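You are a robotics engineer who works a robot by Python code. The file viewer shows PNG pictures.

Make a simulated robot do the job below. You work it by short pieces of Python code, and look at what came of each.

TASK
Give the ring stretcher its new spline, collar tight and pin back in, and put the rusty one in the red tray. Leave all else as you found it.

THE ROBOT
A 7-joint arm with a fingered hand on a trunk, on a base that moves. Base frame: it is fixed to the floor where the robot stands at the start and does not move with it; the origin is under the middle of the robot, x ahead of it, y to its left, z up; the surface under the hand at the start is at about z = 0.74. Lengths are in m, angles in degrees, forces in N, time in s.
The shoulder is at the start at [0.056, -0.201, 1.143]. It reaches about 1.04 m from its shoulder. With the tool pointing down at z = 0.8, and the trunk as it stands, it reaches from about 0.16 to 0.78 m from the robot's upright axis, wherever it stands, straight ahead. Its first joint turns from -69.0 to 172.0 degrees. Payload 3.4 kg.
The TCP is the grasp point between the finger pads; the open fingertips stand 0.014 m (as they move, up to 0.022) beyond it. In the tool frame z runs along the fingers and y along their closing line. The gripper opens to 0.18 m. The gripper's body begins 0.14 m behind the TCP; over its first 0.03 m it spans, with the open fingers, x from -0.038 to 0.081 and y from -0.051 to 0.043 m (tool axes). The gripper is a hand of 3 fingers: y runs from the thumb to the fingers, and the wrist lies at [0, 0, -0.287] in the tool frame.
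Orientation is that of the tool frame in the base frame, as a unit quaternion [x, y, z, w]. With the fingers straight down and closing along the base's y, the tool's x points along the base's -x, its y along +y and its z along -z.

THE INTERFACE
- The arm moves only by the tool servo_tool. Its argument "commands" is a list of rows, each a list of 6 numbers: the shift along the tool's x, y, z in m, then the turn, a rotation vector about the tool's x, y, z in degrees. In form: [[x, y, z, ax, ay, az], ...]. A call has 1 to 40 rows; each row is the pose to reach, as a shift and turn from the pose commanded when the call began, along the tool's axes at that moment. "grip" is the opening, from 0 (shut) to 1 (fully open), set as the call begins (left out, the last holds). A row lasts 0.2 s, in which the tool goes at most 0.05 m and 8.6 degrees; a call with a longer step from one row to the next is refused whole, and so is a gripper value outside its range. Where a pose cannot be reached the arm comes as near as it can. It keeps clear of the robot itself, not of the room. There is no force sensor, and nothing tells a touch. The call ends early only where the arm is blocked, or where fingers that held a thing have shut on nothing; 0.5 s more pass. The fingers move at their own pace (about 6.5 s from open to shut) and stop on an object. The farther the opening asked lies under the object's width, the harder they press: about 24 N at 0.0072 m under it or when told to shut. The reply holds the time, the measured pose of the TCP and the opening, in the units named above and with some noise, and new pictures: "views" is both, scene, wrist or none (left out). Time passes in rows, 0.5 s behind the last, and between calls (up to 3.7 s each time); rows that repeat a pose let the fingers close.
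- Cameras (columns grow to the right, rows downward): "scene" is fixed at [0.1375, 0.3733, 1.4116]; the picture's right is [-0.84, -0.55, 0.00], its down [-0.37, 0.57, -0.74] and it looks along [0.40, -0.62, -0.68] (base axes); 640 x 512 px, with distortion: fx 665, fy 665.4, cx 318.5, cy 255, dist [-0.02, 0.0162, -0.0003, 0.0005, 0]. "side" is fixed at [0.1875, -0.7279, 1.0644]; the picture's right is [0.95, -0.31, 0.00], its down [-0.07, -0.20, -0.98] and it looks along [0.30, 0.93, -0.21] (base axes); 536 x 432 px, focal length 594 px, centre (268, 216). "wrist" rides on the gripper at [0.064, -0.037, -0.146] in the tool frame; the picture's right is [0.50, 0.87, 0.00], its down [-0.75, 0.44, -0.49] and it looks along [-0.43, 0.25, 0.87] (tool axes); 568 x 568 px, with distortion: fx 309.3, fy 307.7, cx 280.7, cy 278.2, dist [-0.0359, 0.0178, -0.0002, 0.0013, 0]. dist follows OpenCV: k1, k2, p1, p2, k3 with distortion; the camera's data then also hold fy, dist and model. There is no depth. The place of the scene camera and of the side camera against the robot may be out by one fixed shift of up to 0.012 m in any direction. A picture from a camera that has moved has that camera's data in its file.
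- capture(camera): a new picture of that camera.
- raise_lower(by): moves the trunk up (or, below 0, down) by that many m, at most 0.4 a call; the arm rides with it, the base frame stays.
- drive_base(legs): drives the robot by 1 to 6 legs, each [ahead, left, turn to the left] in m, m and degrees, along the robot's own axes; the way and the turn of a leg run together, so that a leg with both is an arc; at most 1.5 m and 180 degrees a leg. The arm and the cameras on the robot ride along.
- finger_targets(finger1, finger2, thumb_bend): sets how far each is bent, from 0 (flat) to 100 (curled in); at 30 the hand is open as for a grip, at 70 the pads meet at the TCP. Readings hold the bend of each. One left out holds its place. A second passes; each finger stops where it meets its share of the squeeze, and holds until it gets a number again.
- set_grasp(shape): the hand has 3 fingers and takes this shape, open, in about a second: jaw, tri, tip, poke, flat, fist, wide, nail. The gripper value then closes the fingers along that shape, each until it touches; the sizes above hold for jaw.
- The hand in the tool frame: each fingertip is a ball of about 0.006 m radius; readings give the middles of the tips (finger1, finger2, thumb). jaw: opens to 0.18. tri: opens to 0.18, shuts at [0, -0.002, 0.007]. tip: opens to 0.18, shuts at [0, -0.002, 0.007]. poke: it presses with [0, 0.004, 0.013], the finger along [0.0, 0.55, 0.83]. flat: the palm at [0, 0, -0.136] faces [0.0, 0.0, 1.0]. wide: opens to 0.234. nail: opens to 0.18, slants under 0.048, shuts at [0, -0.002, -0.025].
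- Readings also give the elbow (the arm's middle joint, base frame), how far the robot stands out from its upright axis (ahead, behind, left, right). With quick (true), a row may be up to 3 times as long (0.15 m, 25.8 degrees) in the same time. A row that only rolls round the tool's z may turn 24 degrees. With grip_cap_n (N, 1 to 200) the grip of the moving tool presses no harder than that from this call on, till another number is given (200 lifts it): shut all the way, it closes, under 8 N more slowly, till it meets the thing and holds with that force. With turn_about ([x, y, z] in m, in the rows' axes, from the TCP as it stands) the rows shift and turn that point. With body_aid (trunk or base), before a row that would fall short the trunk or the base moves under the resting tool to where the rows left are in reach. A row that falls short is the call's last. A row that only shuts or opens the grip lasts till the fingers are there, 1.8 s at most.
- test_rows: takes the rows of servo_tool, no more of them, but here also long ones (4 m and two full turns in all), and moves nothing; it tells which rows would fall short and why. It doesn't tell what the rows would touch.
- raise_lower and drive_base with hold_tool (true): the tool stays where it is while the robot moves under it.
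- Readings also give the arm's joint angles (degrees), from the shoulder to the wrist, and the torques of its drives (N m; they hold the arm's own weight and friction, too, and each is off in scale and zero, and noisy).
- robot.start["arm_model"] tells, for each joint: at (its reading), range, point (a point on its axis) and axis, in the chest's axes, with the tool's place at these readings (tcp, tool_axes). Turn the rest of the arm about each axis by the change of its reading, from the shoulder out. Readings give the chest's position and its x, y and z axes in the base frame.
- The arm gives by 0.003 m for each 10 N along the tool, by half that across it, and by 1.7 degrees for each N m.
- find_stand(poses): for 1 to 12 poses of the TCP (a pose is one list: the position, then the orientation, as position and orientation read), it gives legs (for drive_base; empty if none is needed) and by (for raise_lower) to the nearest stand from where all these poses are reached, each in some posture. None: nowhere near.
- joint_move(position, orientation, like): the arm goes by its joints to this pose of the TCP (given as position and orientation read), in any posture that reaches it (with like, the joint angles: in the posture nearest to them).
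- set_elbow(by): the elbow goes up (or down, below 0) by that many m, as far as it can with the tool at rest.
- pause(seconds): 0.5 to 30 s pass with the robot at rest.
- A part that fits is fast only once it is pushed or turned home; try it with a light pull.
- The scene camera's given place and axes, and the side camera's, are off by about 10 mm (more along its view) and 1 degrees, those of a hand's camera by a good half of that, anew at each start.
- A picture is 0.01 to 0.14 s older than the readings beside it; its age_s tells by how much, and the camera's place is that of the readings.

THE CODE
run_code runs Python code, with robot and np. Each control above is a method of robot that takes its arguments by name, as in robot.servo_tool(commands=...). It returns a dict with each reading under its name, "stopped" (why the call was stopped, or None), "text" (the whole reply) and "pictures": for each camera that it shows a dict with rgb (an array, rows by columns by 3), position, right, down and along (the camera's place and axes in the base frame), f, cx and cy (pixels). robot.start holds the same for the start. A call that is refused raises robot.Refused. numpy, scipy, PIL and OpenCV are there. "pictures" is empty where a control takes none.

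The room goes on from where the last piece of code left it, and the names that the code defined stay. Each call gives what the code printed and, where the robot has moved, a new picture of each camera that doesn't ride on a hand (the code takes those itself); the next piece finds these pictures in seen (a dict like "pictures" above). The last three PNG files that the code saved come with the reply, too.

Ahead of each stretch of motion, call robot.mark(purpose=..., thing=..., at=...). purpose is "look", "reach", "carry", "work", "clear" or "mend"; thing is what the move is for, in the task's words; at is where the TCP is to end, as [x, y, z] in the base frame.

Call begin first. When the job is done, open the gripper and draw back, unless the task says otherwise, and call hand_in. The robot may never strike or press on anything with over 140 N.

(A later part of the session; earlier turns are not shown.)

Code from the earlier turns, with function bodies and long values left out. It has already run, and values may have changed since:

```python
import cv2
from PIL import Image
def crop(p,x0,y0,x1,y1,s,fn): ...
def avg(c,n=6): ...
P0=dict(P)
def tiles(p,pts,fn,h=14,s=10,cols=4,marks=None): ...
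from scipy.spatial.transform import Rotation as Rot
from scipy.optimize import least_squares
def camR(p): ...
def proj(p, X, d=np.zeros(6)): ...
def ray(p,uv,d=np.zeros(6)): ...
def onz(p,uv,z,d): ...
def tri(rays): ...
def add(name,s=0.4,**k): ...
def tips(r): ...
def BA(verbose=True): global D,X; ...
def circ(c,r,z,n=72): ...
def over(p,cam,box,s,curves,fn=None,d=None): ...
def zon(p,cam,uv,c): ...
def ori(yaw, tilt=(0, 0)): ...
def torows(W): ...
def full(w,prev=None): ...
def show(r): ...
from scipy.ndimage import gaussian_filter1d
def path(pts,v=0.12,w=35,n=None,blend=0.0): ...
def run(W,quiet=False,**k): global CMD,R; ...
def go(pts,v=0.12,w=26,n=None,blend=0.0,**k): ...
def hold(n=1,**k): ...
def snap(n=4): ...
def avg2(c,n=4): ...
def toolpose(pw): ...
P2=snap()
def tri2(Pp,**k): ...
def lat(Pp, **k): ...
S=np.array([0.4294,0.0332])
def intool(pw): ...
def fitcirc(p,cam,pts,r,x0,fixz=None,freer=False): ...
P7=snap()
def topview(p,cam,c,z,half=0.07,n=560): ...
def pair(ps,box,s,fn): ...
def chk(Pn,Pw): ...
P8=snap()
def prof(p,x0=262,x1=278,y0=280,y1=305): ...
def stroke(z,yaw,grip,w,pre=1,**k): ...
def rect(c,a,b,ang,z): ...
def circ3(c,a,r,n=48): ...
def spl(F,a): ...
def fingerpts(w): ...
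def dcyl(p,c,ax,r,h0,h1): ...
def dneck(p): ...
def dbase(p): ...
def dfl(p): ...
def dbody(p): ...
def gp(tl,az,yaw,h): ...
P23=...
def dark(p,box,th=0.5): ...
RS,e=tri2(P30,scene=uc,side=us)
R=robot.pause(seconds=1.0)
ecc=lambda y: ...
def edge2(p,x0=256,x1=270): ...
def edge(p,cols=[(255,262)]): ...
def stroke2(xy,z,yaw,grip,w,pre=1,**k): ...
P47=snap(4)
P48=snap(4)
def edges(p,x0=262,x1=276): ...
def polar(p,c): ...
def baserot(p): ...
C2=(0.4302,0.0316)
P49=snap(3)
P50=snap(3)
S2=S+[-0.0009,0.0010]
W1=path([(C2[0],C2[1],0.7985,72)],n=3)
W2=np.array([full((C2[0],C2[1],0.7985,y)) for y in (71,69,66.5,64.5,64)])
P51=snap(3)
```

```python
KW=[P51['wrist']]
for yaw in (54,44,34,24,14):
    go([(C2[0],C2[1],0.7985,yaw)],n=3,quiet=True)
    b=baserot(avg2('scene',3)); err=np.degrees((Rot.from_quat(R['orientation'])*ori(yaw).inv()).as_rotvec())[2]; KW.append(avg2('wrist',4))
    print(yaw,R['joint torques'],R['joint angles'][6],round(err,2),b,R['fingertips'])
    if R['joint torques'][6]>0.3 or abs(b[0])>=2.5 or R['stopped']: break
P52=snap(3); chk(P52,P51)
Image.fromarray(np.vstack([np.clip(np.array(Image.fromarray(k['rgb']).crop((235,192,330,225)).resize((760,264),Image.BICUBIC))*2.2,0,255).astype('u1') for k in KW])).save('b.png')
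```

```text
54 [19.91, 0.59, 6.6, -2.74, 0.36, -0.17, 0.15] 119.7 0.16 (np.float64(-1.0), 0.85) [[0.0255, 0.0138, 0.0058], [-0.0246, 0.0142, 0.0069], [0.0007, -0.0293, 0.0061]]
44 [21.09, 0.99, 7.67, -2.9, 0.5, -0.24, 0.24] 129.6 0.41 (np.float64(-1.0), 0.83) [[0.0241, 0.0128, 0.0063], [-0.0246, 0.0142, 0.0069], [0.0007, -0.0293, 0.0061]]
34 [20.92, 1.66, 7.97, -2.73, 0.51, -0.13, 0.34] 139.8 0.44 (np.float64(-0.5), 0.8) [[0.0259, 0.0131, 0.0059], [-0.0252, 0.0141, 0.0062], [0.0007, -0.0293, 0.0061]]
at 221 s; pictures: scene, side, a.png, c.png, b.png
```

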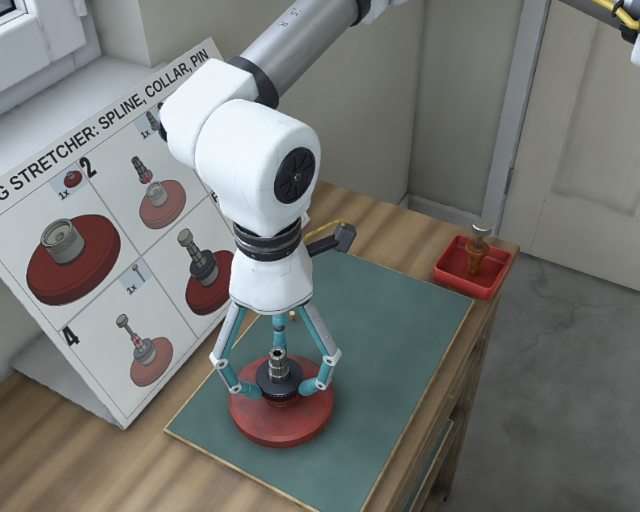

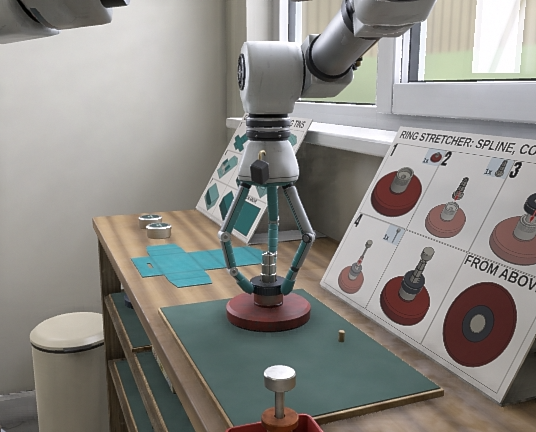

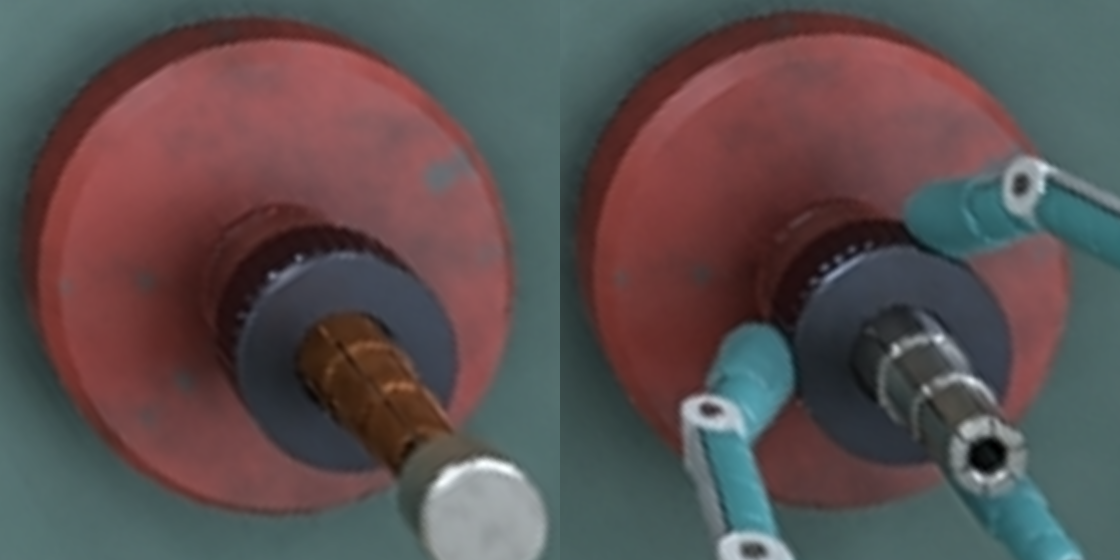

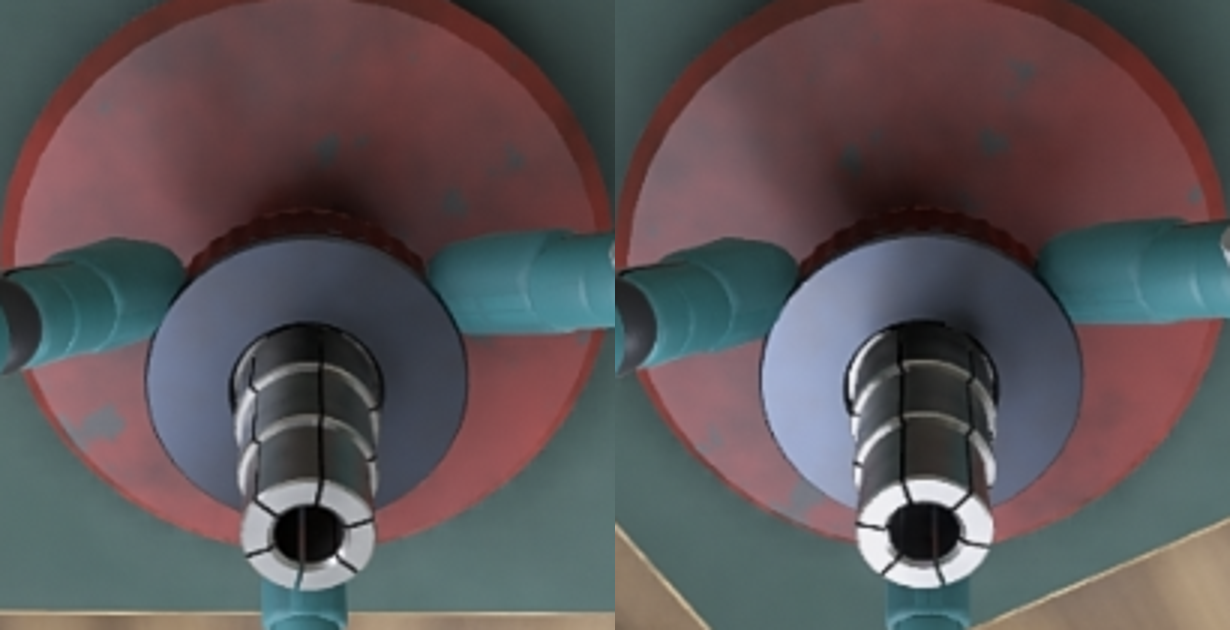

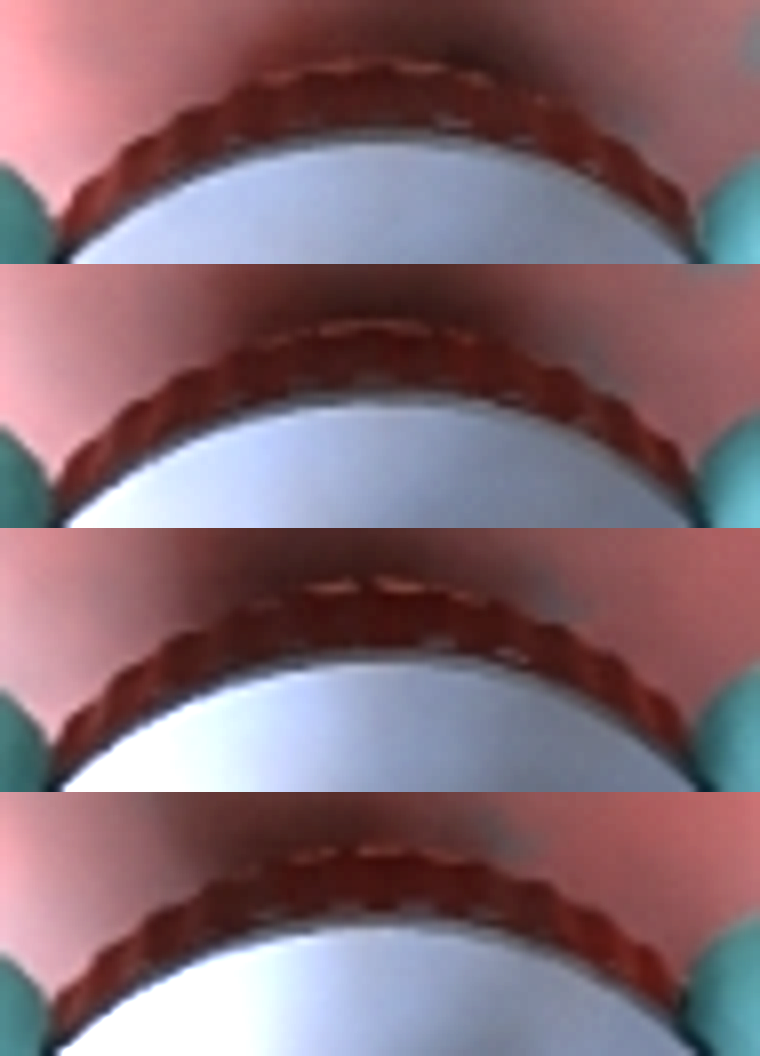

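```python
KW=[P52['wrist']]
for yaw in (25,16,8):
    go([(C2[0],C2[1],0.7985,yaw)],n=3,quiet=True)
    b=baserot(avg2('scene',3)); err=np.degrees((Rot.from_quat(R['orientation'])*ori(yaw).inv()).as_rotvec())[2]; KW.append(avg2('wrist',4))
    print(yaw,R['joint torques'],R['joint angles'][6],round(err,2),b,R['fingertips'])
    if R['joint torques'][6]>0.58 or abs(b[0])>=2.5 or R['stopped']: break
P53=snap(3); chk(P53,P52)
Image.fromarray(np.vstack([np.clip(np.array(Image.fromarray(k['rgb']).crop((235,192,330,225)).resize((760,264),Image.BICUBIC))*2.2,0,255).astype('u1') for k in KW])).save('b.png')
```

```text
25 [21.52, 2.06, 7.95, -2.38, 0.92, 0.08, 0.42] 148.3 0.88 (np.float64(-1.0), 0.83) [[0.0257, 0.0124, 0.0054], [-0.0245, 0.0162, 0.0053], [0.0007, -0.0293, 0.0061]]
16 [21.83, 2.53, 7.04, -3.37, 0.34, 0.24, 0.61] 156.8 1.38 (np.float64(-0.5), 0.8) [[0.0257, 0.0124, 0.0054], [-0.0245, 0.0162, 0.0053], [0.0001, -0.0291, 0.0068]]
at 223 s; pictures: scene, side, a.png, c.png, b.png
```

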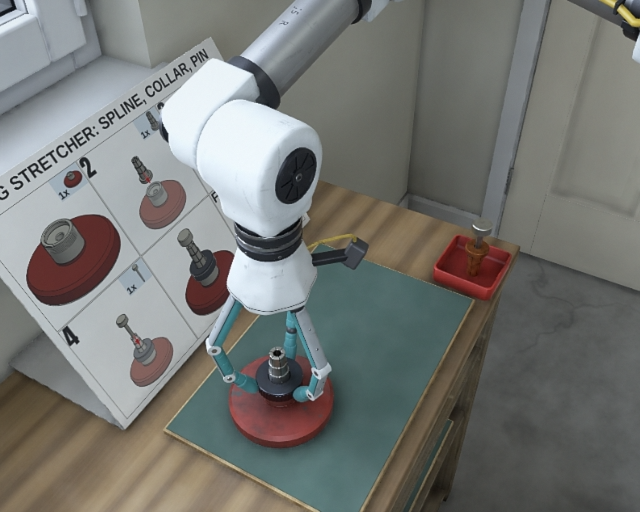

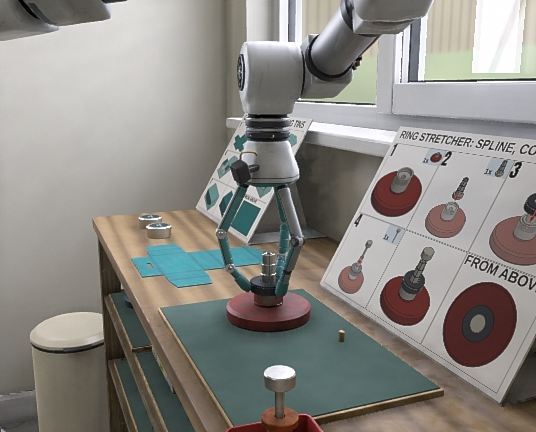

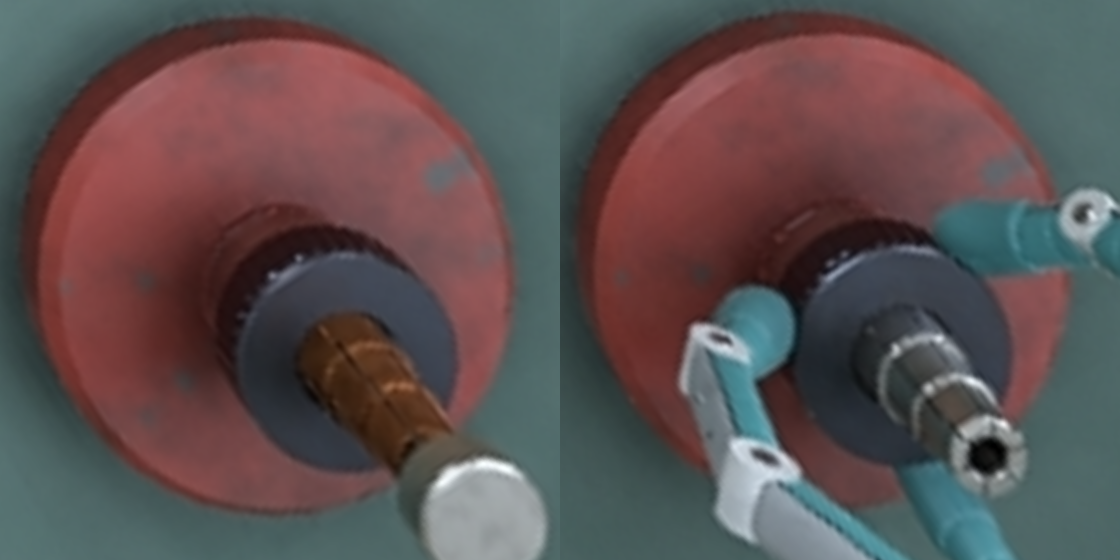

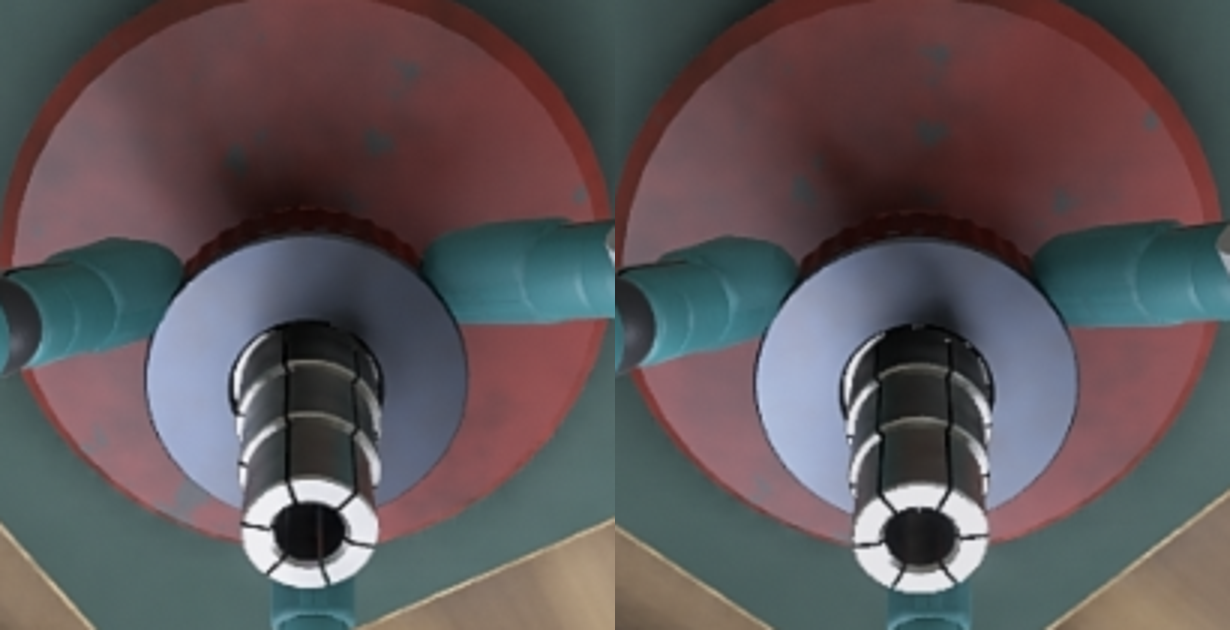

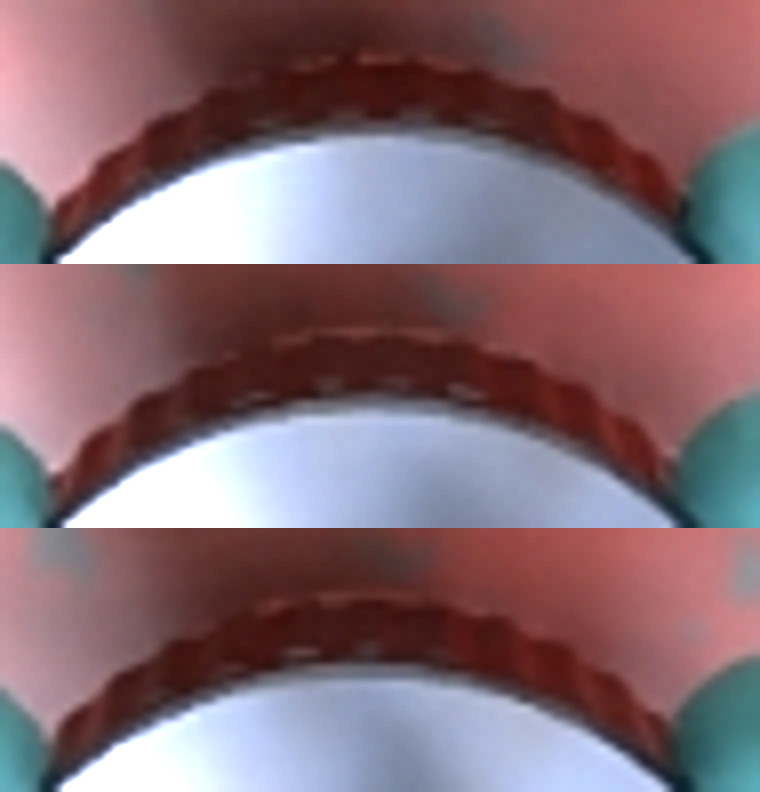

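```python
go([(C2[0],C2[1],0.7985,9)],n=3)
P54=snap(4); print(baserot(P54['scene'])); KW.append(P54['wrist'])
def knurl(pw):
    q=intool(pw); best=None
    aa=np.radians(np.arange(-30-42,-30+42,0.25)); out=[]
    for z in np.arange(0.004,0.0115,0.001):
        uv=proj(q,np.c_[.0258*np.cos(aa),.0258*np.sin(aa),np.full(len(aa),z)],D['wrist'])-0.5
        out.append(cv2.remap(pw['rgb'][...,0].astype('f4'),uv[None,:,0].astype('f4'),uv[None,:,1].astype('f4'),cv2.INTER_LINEAR)[0])
    g=np.mean(out[:5],0); g=(g-gaussian_filter1d(g,20))*np.hanning(len(g))
    return {n:(round(abs(np.sum(g*np.exp(-1j*n*aa))),0),round(-np.degrees(np.angle(np.sum(g*np.exp(-1j*n*(aa+np.radians(30))))))/n,1)) for n in (36,40,44)}
for k in [P49['wrist'],P50['wrist'],P51['wrist']]+KW: print(knurl(k))
Image.fromarray(np.vstack([np.clip(np.array(Image.fromarray(k['rgb']).crop((235,192,330,225)).resize((760,264),Image.BICUBIC))*2.2,0,255).astype('u1') for k in KW])).save('b.png')
pair([P7['side'],P54['side']],(240,255,300,320),9,'a.png')
```

```text
t 224.5; stopped None; position [0.4245, 0.0246, 0.8016]; grip_width 0.0366; bend [62.0, 75.0, 62.0]; fingertips [[0.0212, 0.0164, 0.0051], [-0.0066, -0.0216, -0.0071], [-0.0004, -0.0204, 0.0044]]; joint angles [107.1, 20.2, -110.0, 106.9, -85.2, 72.4, 164.8]; joint torques [25.01, -1.33, 13.6, -7.02, -1.73, -4.78, -0.07]; 
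 cmd [0.4302 0.0316 0.7985 9.     0.     0.    ] rot err [-0.36  0.2   0.4 ]
(np.float64(-1.5), 0.8)
{36: (np.float64(126.0), np.float64(0.8)), 40: (np.float64(166.0), np.float64(-1.0)), 44: (np.float64(181.0), np.float64(-2.1))}
{36: (np.float64(113.0), np.float64(-0.1)), 40: (np.float64(91.0), np.float64(-2.2)), 44: (np.float64(137.0), np.float64(-3.1))}
{36: (np.float64(72.0), np.float64(-0.1)), 40: (np.float64(64.0), np.float64(-3.1)), 44: (np.float64(120.0), np.float64(-3.7))}
{36: (np.float64(96.0), np.float64(-3.5)), 40: (np.float64(74.0), np.float64(-1.3)), 44: (np.float64(69.0), np.float64(-0.5))}
{36: (np.float64(87.0), np.float64(3.4)), 40: (np.float64(90.0), np.float64(-3.6)), 44: (np.float64(117.0), np.float64(-2.4))}
{36: (np.float64(101.0), np.float64(0.4)), 40: (np.float64(147.0), np.float64(2.1)), 44: (np.float64(131.0), np.float64(2.9))}
{36: (np.float64(22.0), np.float64(-2.9)), 40: (np.float64(18.0), np.float64(0.6)), 44: (np.float64(11.0), np.float64(1.0))}
at 224 s; pictures: scene, side, b.png, a.png
```

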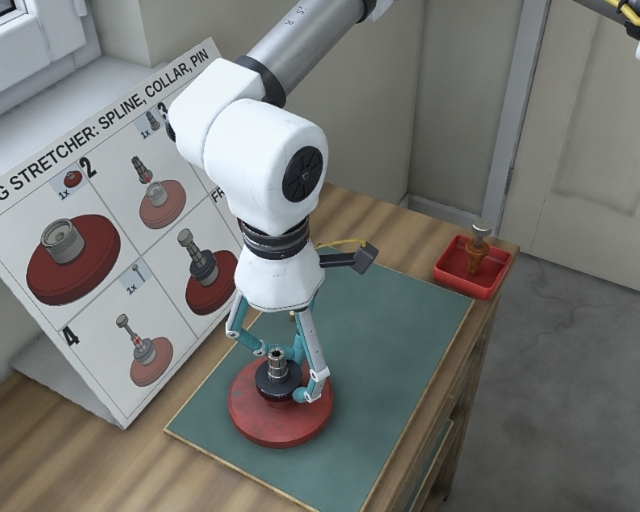

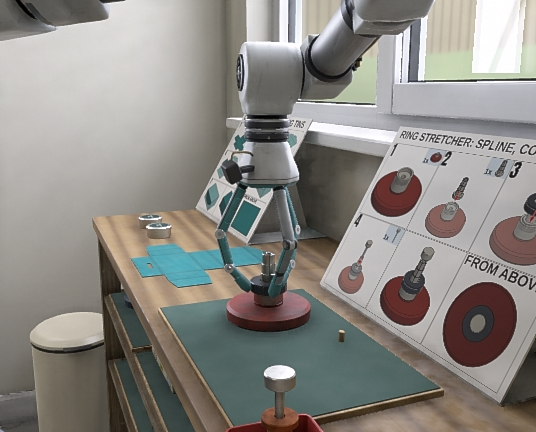

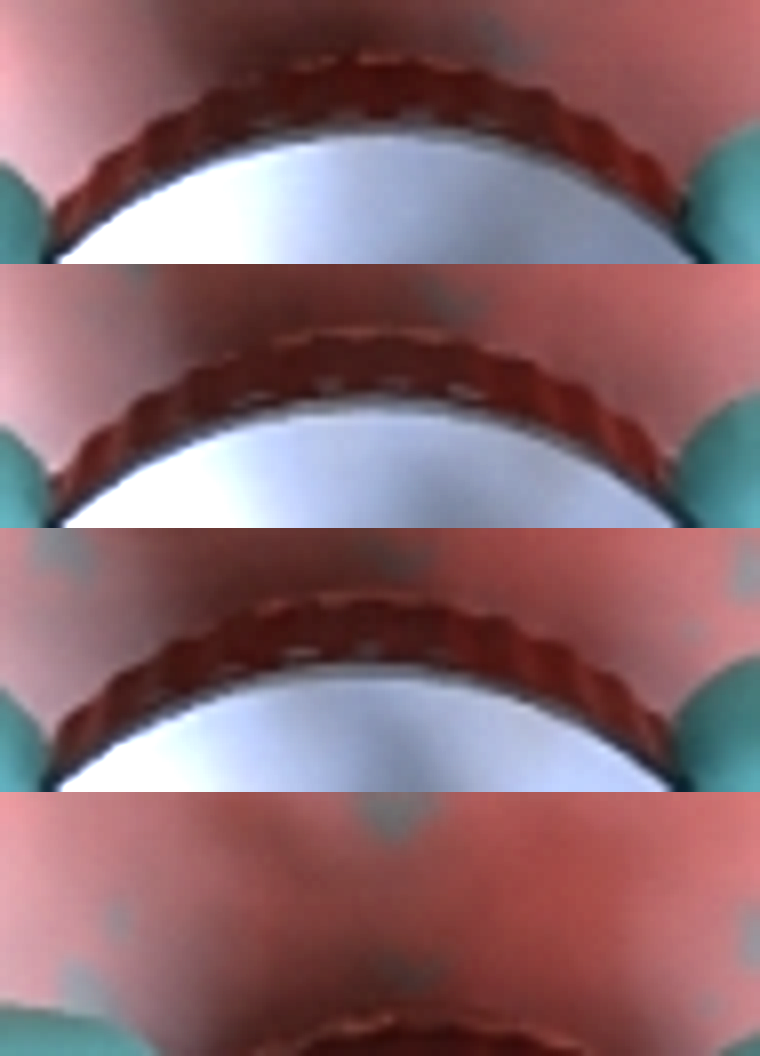

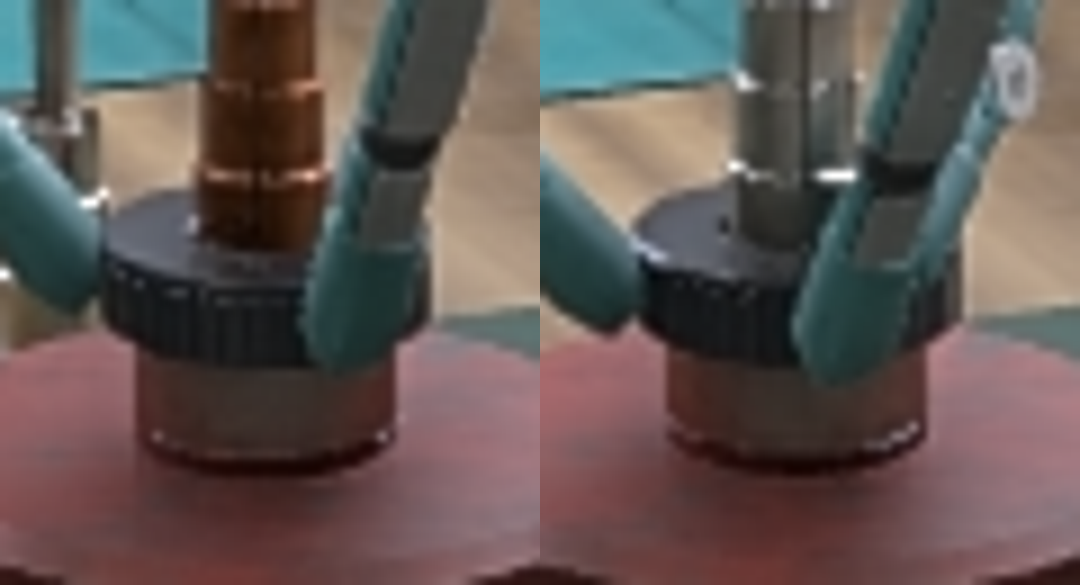

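```python
print(R['text'])
over(P54['wrist'],'wrist',(160,140,420,400),4,[],'c.png'); over(P54['scene'],'scene',(215,300,345,450),6,[],'a.png')
```

```text
t: 224.5
position: [0.4245, 0.0246, 0.8016]
orientation: [-0.082, 0.997, -0.003, -0.002]
grip_width: 0.0366
shape: jaw
bend: [62.0, 75.0, 62.0]
fingertips: [[0.0212, 0.0164, 0.0051], [-0.0066, -0.0216, -0.0071], [-0.0004, -0.0204, 0.0044]]
joint angles: [107.1, 20.2, -110.0, 106.9, -85.2, 72.4, 164.8]
joint torques: [25.01, -1.33, 13.6, -7.02, -1.73, -4.78, -0.07]
elbow: [0.4212, -0.3082, 1.1983]
joints allow a turn about the tool's z of: [10.0, -330.0]
trunk travel left (down, up): [-0.252, 0.291]
robot x, y, heading: [-0.0015, -0.0007, -0.1]
stands out: [0.534, 0.255, 0.238, 0.384]
chest position: [0.0384, -0.0086, 1.1468]
chest axes: [[0.9924, 0.0004, -0.1227], [0.0003, 1.0, 0.0064], [0.1227, -0.0064, 0.9924]]
at 224 s; pictures: c.png, a.png
```

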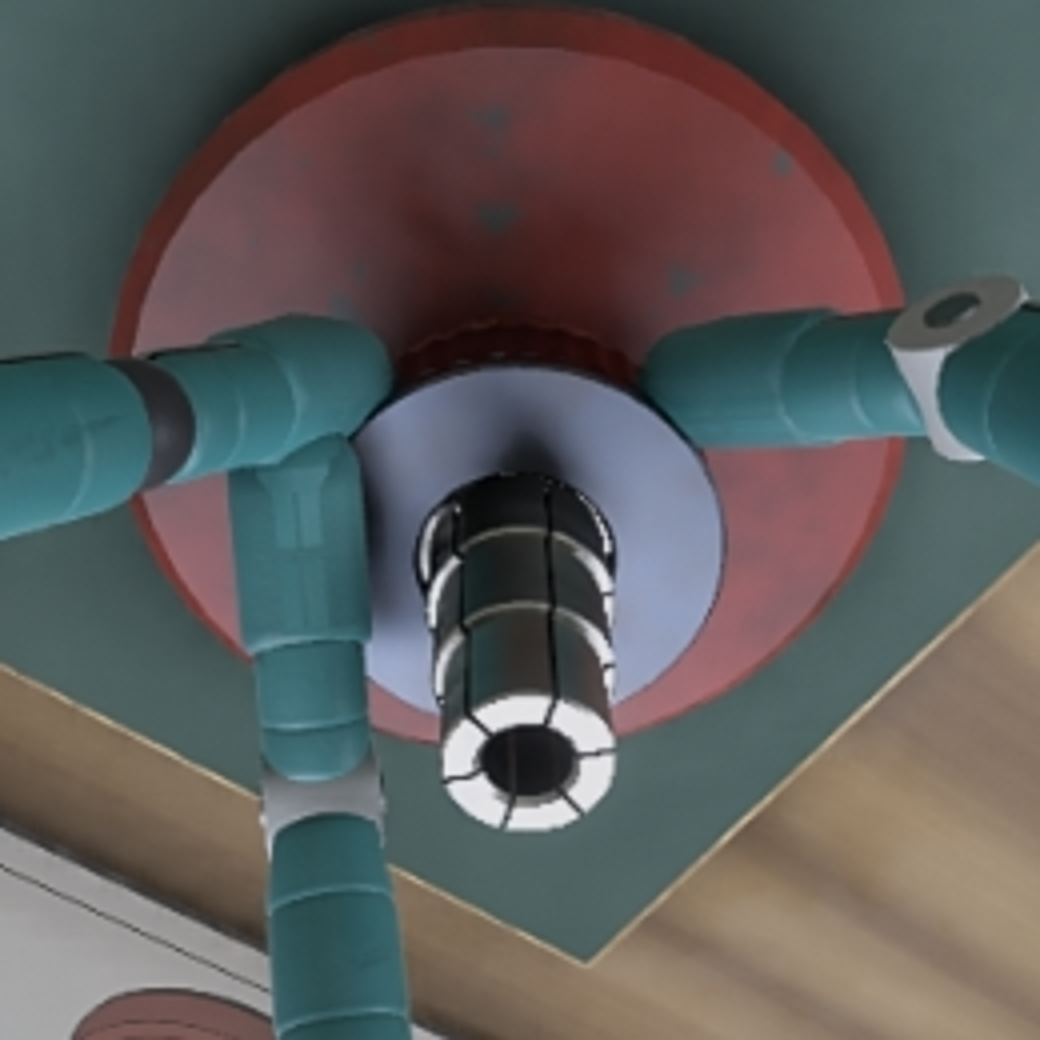

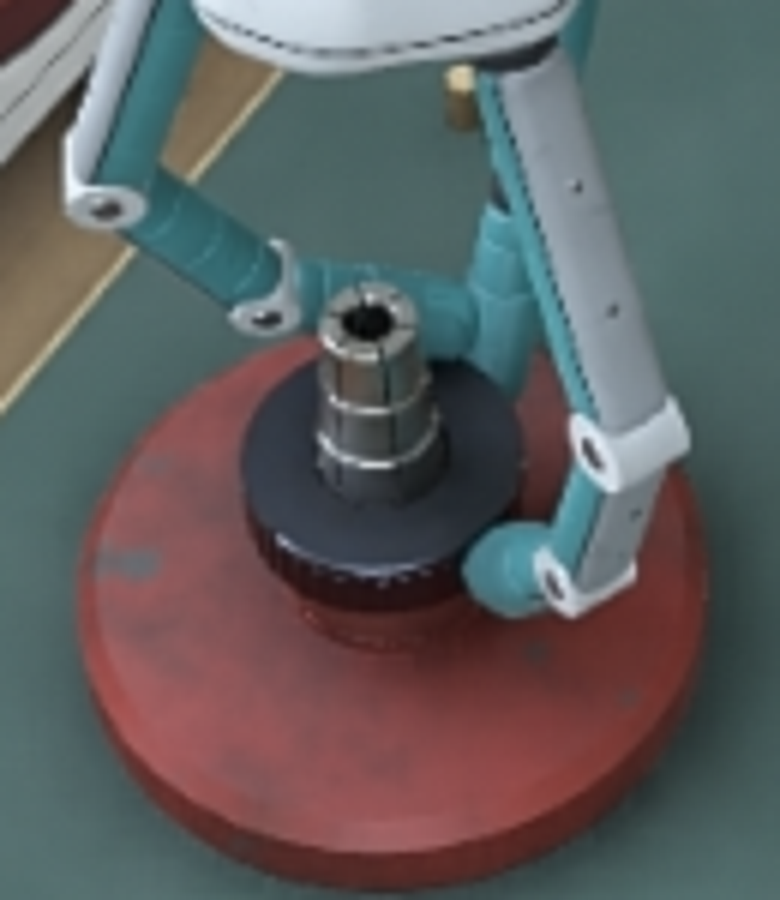

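```python
robot.mark(purpose='clear',thing='collar',at=[0.429,0.031,0.89])
W=np.array([full((0.4285,0.0295,z,9)) for z in (0.8015,0.806,0.812,0.818,0.823,0.827,0.829,0.830)])
run(W,grip=0.37)
P55=snap(4); print(baserot(P55['scene'])); chk(P55,P54)
for q in (P2,P8,P52,P55): print(edges(q,260,272))
```

```text
t 226.3; stopped None; position [0.4271, 0.0306, 0.8311]; grip_width 0.0668; bend [55.0, 55.0, 55.0]; fingertips [[0.0346, 0.0201, 0.0073], [-0.0338, 0.0195, 0.0073], [0.0, -0.0399, 0.0072]]; joint angles [109.4, 21.2, -107.9, 107.6, -82.9, 74.1, 164.6]; joint torques [23.73, 1.83, 10.08, -3.02, 0.99, 0.14, 0.0]; 
 cmd [0.4285 0.0295 0.83   9.     0.     0.    ] rot err [0.   0.   0.06]
(np.float64(-1.5), 0.82)
(array([43., 64., 61., 58., 59., 30., 46., 29., 28., 29., 29., 29., 28.,
       32., 49., 50., 52., 52.]), np.float64(295.99))
(array([44., 64., 56., 57., 51., 30., 40., 29., 29., 29., 28., 28., 28.,
       33., 47., 49., 50., 50.]), np.float64(295.97))
(array([54., 68., 67., 66., 54., 28., 36., 27., 27., 28., 27., 27., 26.,
       30., 46., 47., 49., 49.]), np.float64(296.01))
(array([57., 65., 63., 68., 40., 32., 29., 29., 29., 29., 28., 28., 28.,
       34., 49., 49., 50., 50.]), np.float64(295.93))
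at 226 s; pictures: scene, side, a.png, b.png, c.png
```

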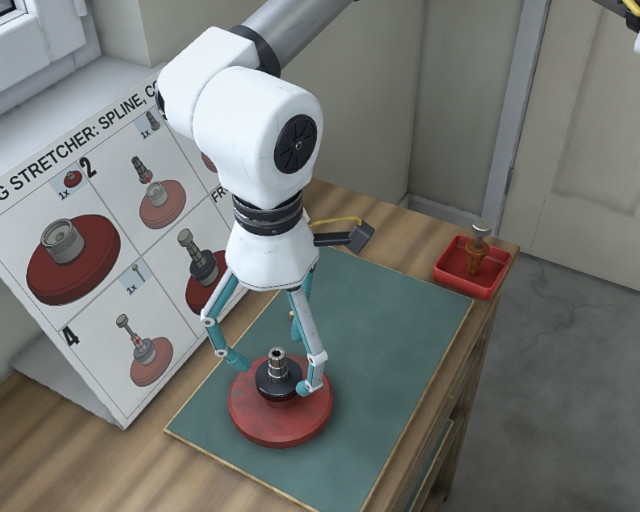

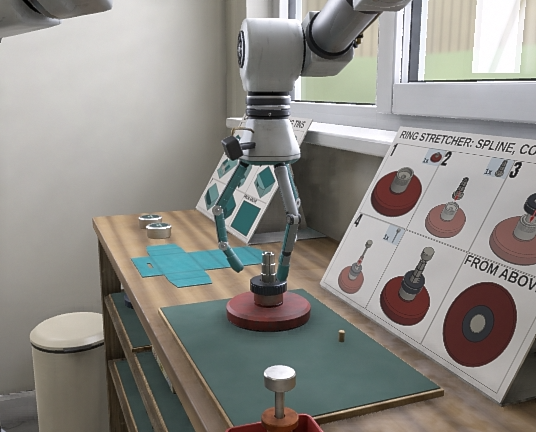

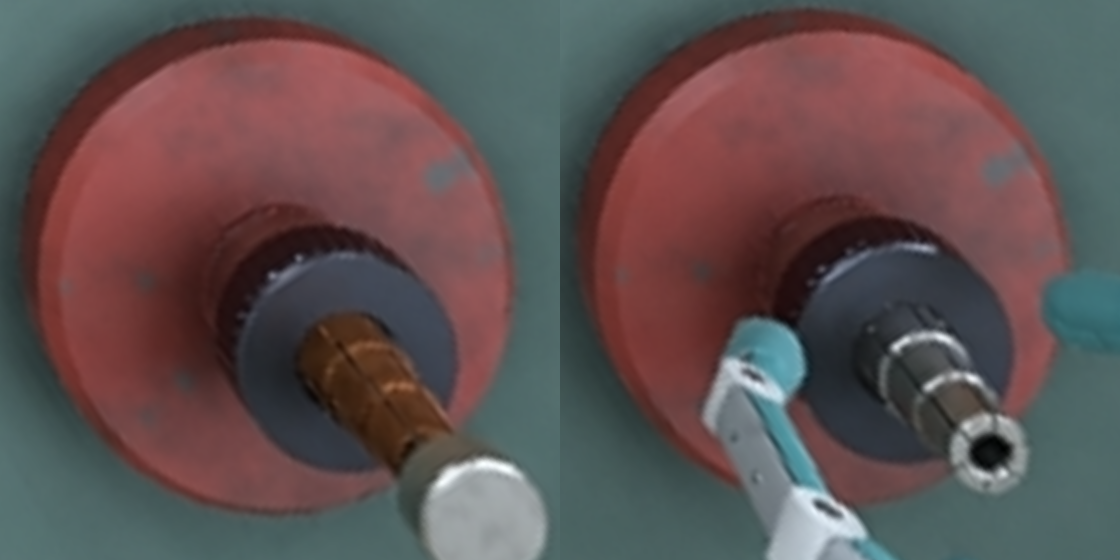

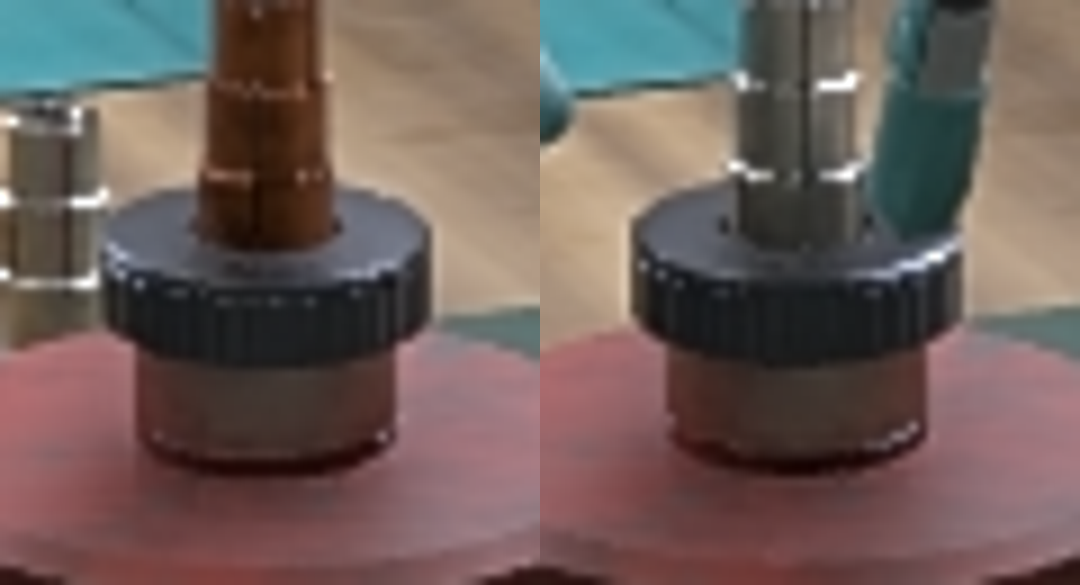

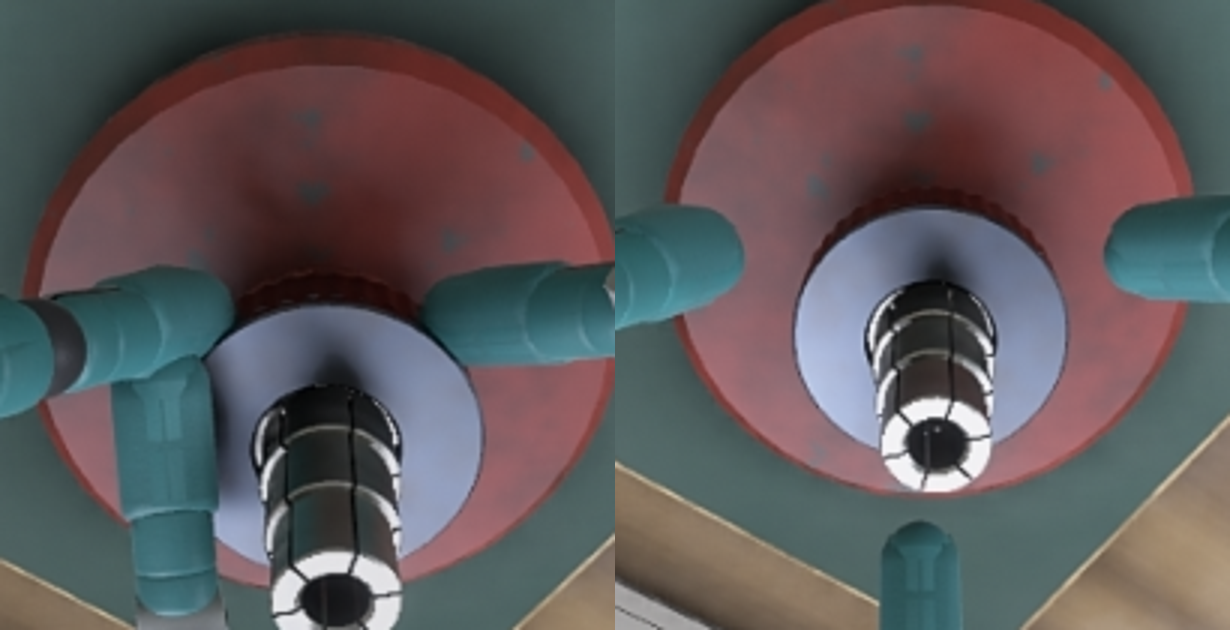

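```python
def collarfit(pw,z0):
    q=intool(pw); g=pw['rgb'].astype('f4'); f=(g[...,2]-g[...,0])/(g[...,2]+g[...,0]+1)
    c=np.array([0,0,z0]); 
    for it in range(3):
        pts=[]
        for a in np.radians(list(range(-62,3,6))+list(range(60,120,8))+list(range(185,240,8))):
            rr=np.linspace(.020,.033,131); uv=proj(q,np.c_[c[0]+rr*np.cos(a),c[1]+rr*np.sin(a),np.full(131,c[2])],D['wrist'])
            v=cv2.remap(f,(uv[None,:,0]-.5).astype('f4'),(uv[None,:,1]-.5).astype('f4'),cv2.INTER_LINEAR)[0]
            pts.append(uv[np.argmin(np.gradient(gaussian_filter1d(v,3)))])
        s=least_squares(lambda x:[np.linalg.norm(onz(q,uv,x[2],D['wrist'])[:2]-x[:2])-.026 for uv in pts],c,loss='soft_l1',f_scale=.0003); c=s.x
    return c
rows=[]
for pw,z0,yaw in [(P51['wrist'],-.002,64.27),(P52['wrist'],-.002,34.44),(KW[1],-.002,25.88),(P53['wrist'],-.002,17.38),(P55['wrist'],.026,9.06)]:
    c=collarfit(pw,z0); q=intool(pw)
    aa=np.radians(np.arange(-30-40,-30+40,0.2)); out=[]
    for z in np.arange(0.003,0.0105,0.0005):
        uv=proj(q,np.c_[c[0]+.0258*np.cos(aa),c[1]+.0258*np.sin(aa),np.full(len(aa),c[2]+z)],D['wrist'])-0.5
        out.append(cv2.remap(pw['rgb'][...,0].astype('f4'),uv[None,:,0].astype('f4'),uv[None,:,1].astype('f4'),cv2.INTER_CUBIC)[0])
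    g=np.mean(out,0); g=(g-gaussian_filter1d(g,25))*np.hanning(len(g))**.5
    wa=np.radians(180+yaw)-aa
    print(np.round(c*1000,1),{n:(int(abs(np.sum(g*np.exp(-1j*n*wa)))),round(float(-np.degrees(np.angle(np.sum(g*np.exp(-1j*n*(wa-np.radians(225))))))/n),1)) for n in (38,39,40,41,42,44)})
```

```text
[-0.1 -0.1 -2.7] {38: (144, 2.1), 39: (104, 4.0), 40: (92, -2.7), 41: (125, -0.6), 42: (165, 1.0), 44: (179, 3.7)}
[ 0.5 -0.6 -3.7] {38: (176, 3.6), 39: (121, 3.8), 40: (70, 3.3), 41: (82, 2.3), 42: (125, 2.2), 44: (145, 2.8)}
[-0.  -0.7 -4. ] {38: (214, -3.0), 39: (147, -2.9), 40: (77, -3.4), 41: (82, 4.1), 42: (135, 3.6), 44: (164, 3.8)}
[-0.3 -0.9 -4.1] {38: (211, 0.1), 39: (171, -0.3), 40: (141, -0.9), 41: (142, -1.6), 42: (162, -2.0), 44: (159, -2.3)}
[-1.5  2.9 23.9] {38: (157, -0.8), 39: (110, -1.8), 40: (118, -3.0), 41: (171, -3.8), 42: (220, -4.1), 44: (239, 3.7)}
at 226 s; pictures: none, as the robot has not moved
```

```python
G=[]
for pw,z0,yaw in [(P50['wrist'],-.002,72.18),(P51['wrist'],-.002,64.27),(P52['wrist'],-.002,34.44),(KW[1],-.002,25.88),(P53['wrist'],-.002,17.38),(P55['wrist'],.026,9.06)]:
    c=collarfit(pw,z0); q=intool(pw)
    aa=np.radians(np.arange(-30-42,-30+42,0.2)); out=[]
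    for z in np.arange(0.0,0.0135,0.00015):
        uv=proj(q,np.c_[c[0]+.0258*np.cos(aa),c[1]+.0258*np.sin(aa),np.full(len(aa),c[2]+z)],D['wrist'])-0.5
        out.append(cv2.remap(pw['rgb'][...,0].astype('f4'),uv[None,:,0].astype('f4'),uv[None,:,1].astype('f4'),cv2.INTER_CUBIC)[0])
    out=np.array(out); g=out[20:70].mean(0); g=(g-gaussian_filter1d(g,25))*np.hanning(len(g))**.5
    wa=np.radians(180+yaw)-aa
    amp=[int(abs(np.sum(g*np.exp(-1j*n*wa)))) for n in range(30,56,2)]
    print(yaw,amp,{n:round(float(-np.degrees(np.angle(np.sum(g*np.exp(-1j*n*(wa-np.radians(225))))))/n),1) for n in (36,44)})
    im=np.clip(128+12*(out-gaussian_filter1d(out,25,axis=1)),0,255)[:,::-1]; row=np.zeros((len(im)+4,800)); o=int((yaw-5)*5); row[:len(im),o:o+im.shape[1]]=im; G.append(row)
Image.fromarray(np.vstack(G).astype('u1')).resize((1200,int(len(np.vstack(G))*1.5))).save('a.png')
```

```text
72.18 [58, 33, 158, 233, 185, 140, 225, 217, 104, 8, 33, 6, 34] {36: -3.2, 44: 3.1}
64.27 [42, 9, 112, 189, 153, 105, 192, 195, 98, 21, 43, 20, 27] {36: -1.2, 44: 3.7}
34.44 [88, 52, 122, 225, 192, 67, 151, 164, 68, 70, 85, 36, 25] {36: 2.8, 44: 2.8}
25.88 [97, 45, 125, 258, 224, 70, 167, 189, 77, 55, 80, 32, 18] {36: -3.6, 44: 3.7}
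17.38 [51, 34, 142, 242, 219, 140, 187, 181, 73, 45, 70, 43, 24] {36: 0.4, 44: -2.3}
9.06 [26, 102, 209, 253, 171, 125, 246, 257, 158, 63, 43, 48, 46] {36: 0.1, 44: 3.7}
at 226 s; pictures: a.png
```

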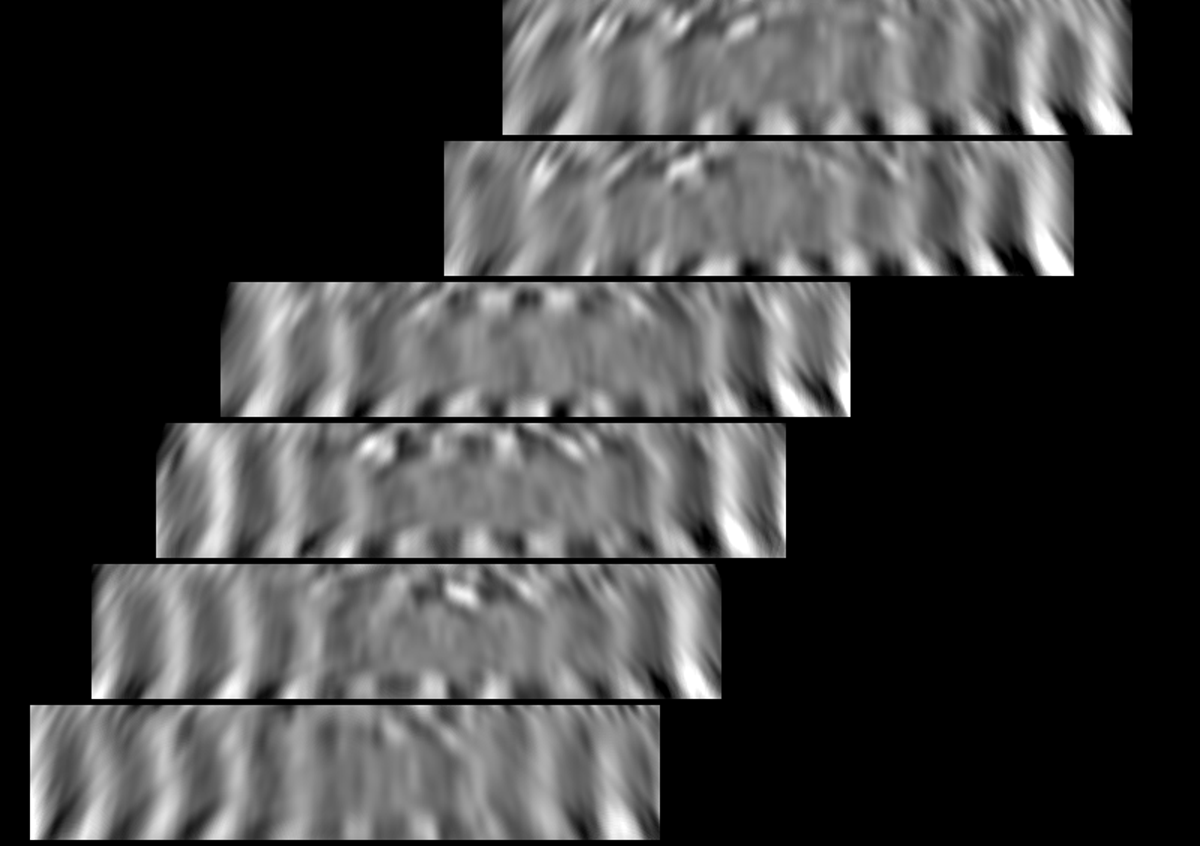

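```python
robot.mark(purpose='reach',thing='pin',at=[0.3366,-0.292,0.8345])
W=path([(0.4285,0.0295,0.90,12),(0.3366,-0.292,0.905,38),(0.3366,-0.292,0.8345,40)],v=0.125,blend=0.011)
print(np.round(W[:8,:3],4),np.round(W[-8:,:3],4))
run(np.vstack([W,W[-1:]]),grip=0.047/0.18)
P56=snap(4)
cs=[np.array([[RS[0],RS[1],z] for z in np.arange(RS[2],.85,.01)])]
over(P56['scene'],'scene',(440,180,525,290),7,cs,'a.png');over(P56['side'],'side',(230,330,330,432),7,cs,'b.png')
over(intool(P56['wrist']),'wrist',(200,180,370,340),5,[circ([0,0],.013,0.001)],'c.png')
```

```text
[[0.4285 0.0295 0.8317]
 [0.4285 0.0295 0.8365]
 [0.4285 0.0295 0.8442]
 [0.4285 0.0295 0.8546]
 [0.4285 0.0295 0.8675]
 [0.4284 0.0292 0.8823]
 [0.4273 0.0254 0.8955]
 [0.4234 0.0115 0.9001]] [[ 0.3377 -0.2882  0.9001]
 [ 0.3367 -0.2918  0.8868]
 [ 0.3366 -0.292   0.872 ]
 [ 0.3366 -0.292   0.8591]
 [ 0.3366 -0.292   0.8487]
 [ 0.3366 -0.292   0.841 ]
 [ 0.3366 -0.292   0.8362]
 [ 0.3366 -0.292   0.8345]]
t 232.5; stopped None; position [0.3375, -0.2908, 0.8354]; grip_width 0.0479; bend [60.0, 60.0, 59.0]; fingertips [[0.026, 0.0153, 0.0073], [-0.026, 0.0151, 0.0073], [-0.0002, -0.0299, 0.0071]]; joint angles [110.2, 82.7, -107.3, 133.2, -91.9, 86.1, 100.3]; joint torques [9.93, -2.81, 8.09, -1.75, 0.83, -0.06, -0.12]; 
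 cmd [ 0.3366 -0.292   0.8345 40.      0.      0.    ] rot err [ 0.07  0.15 -0.01]
at 232 s; pictures: scene, side, a.png, b.png, c.png
```

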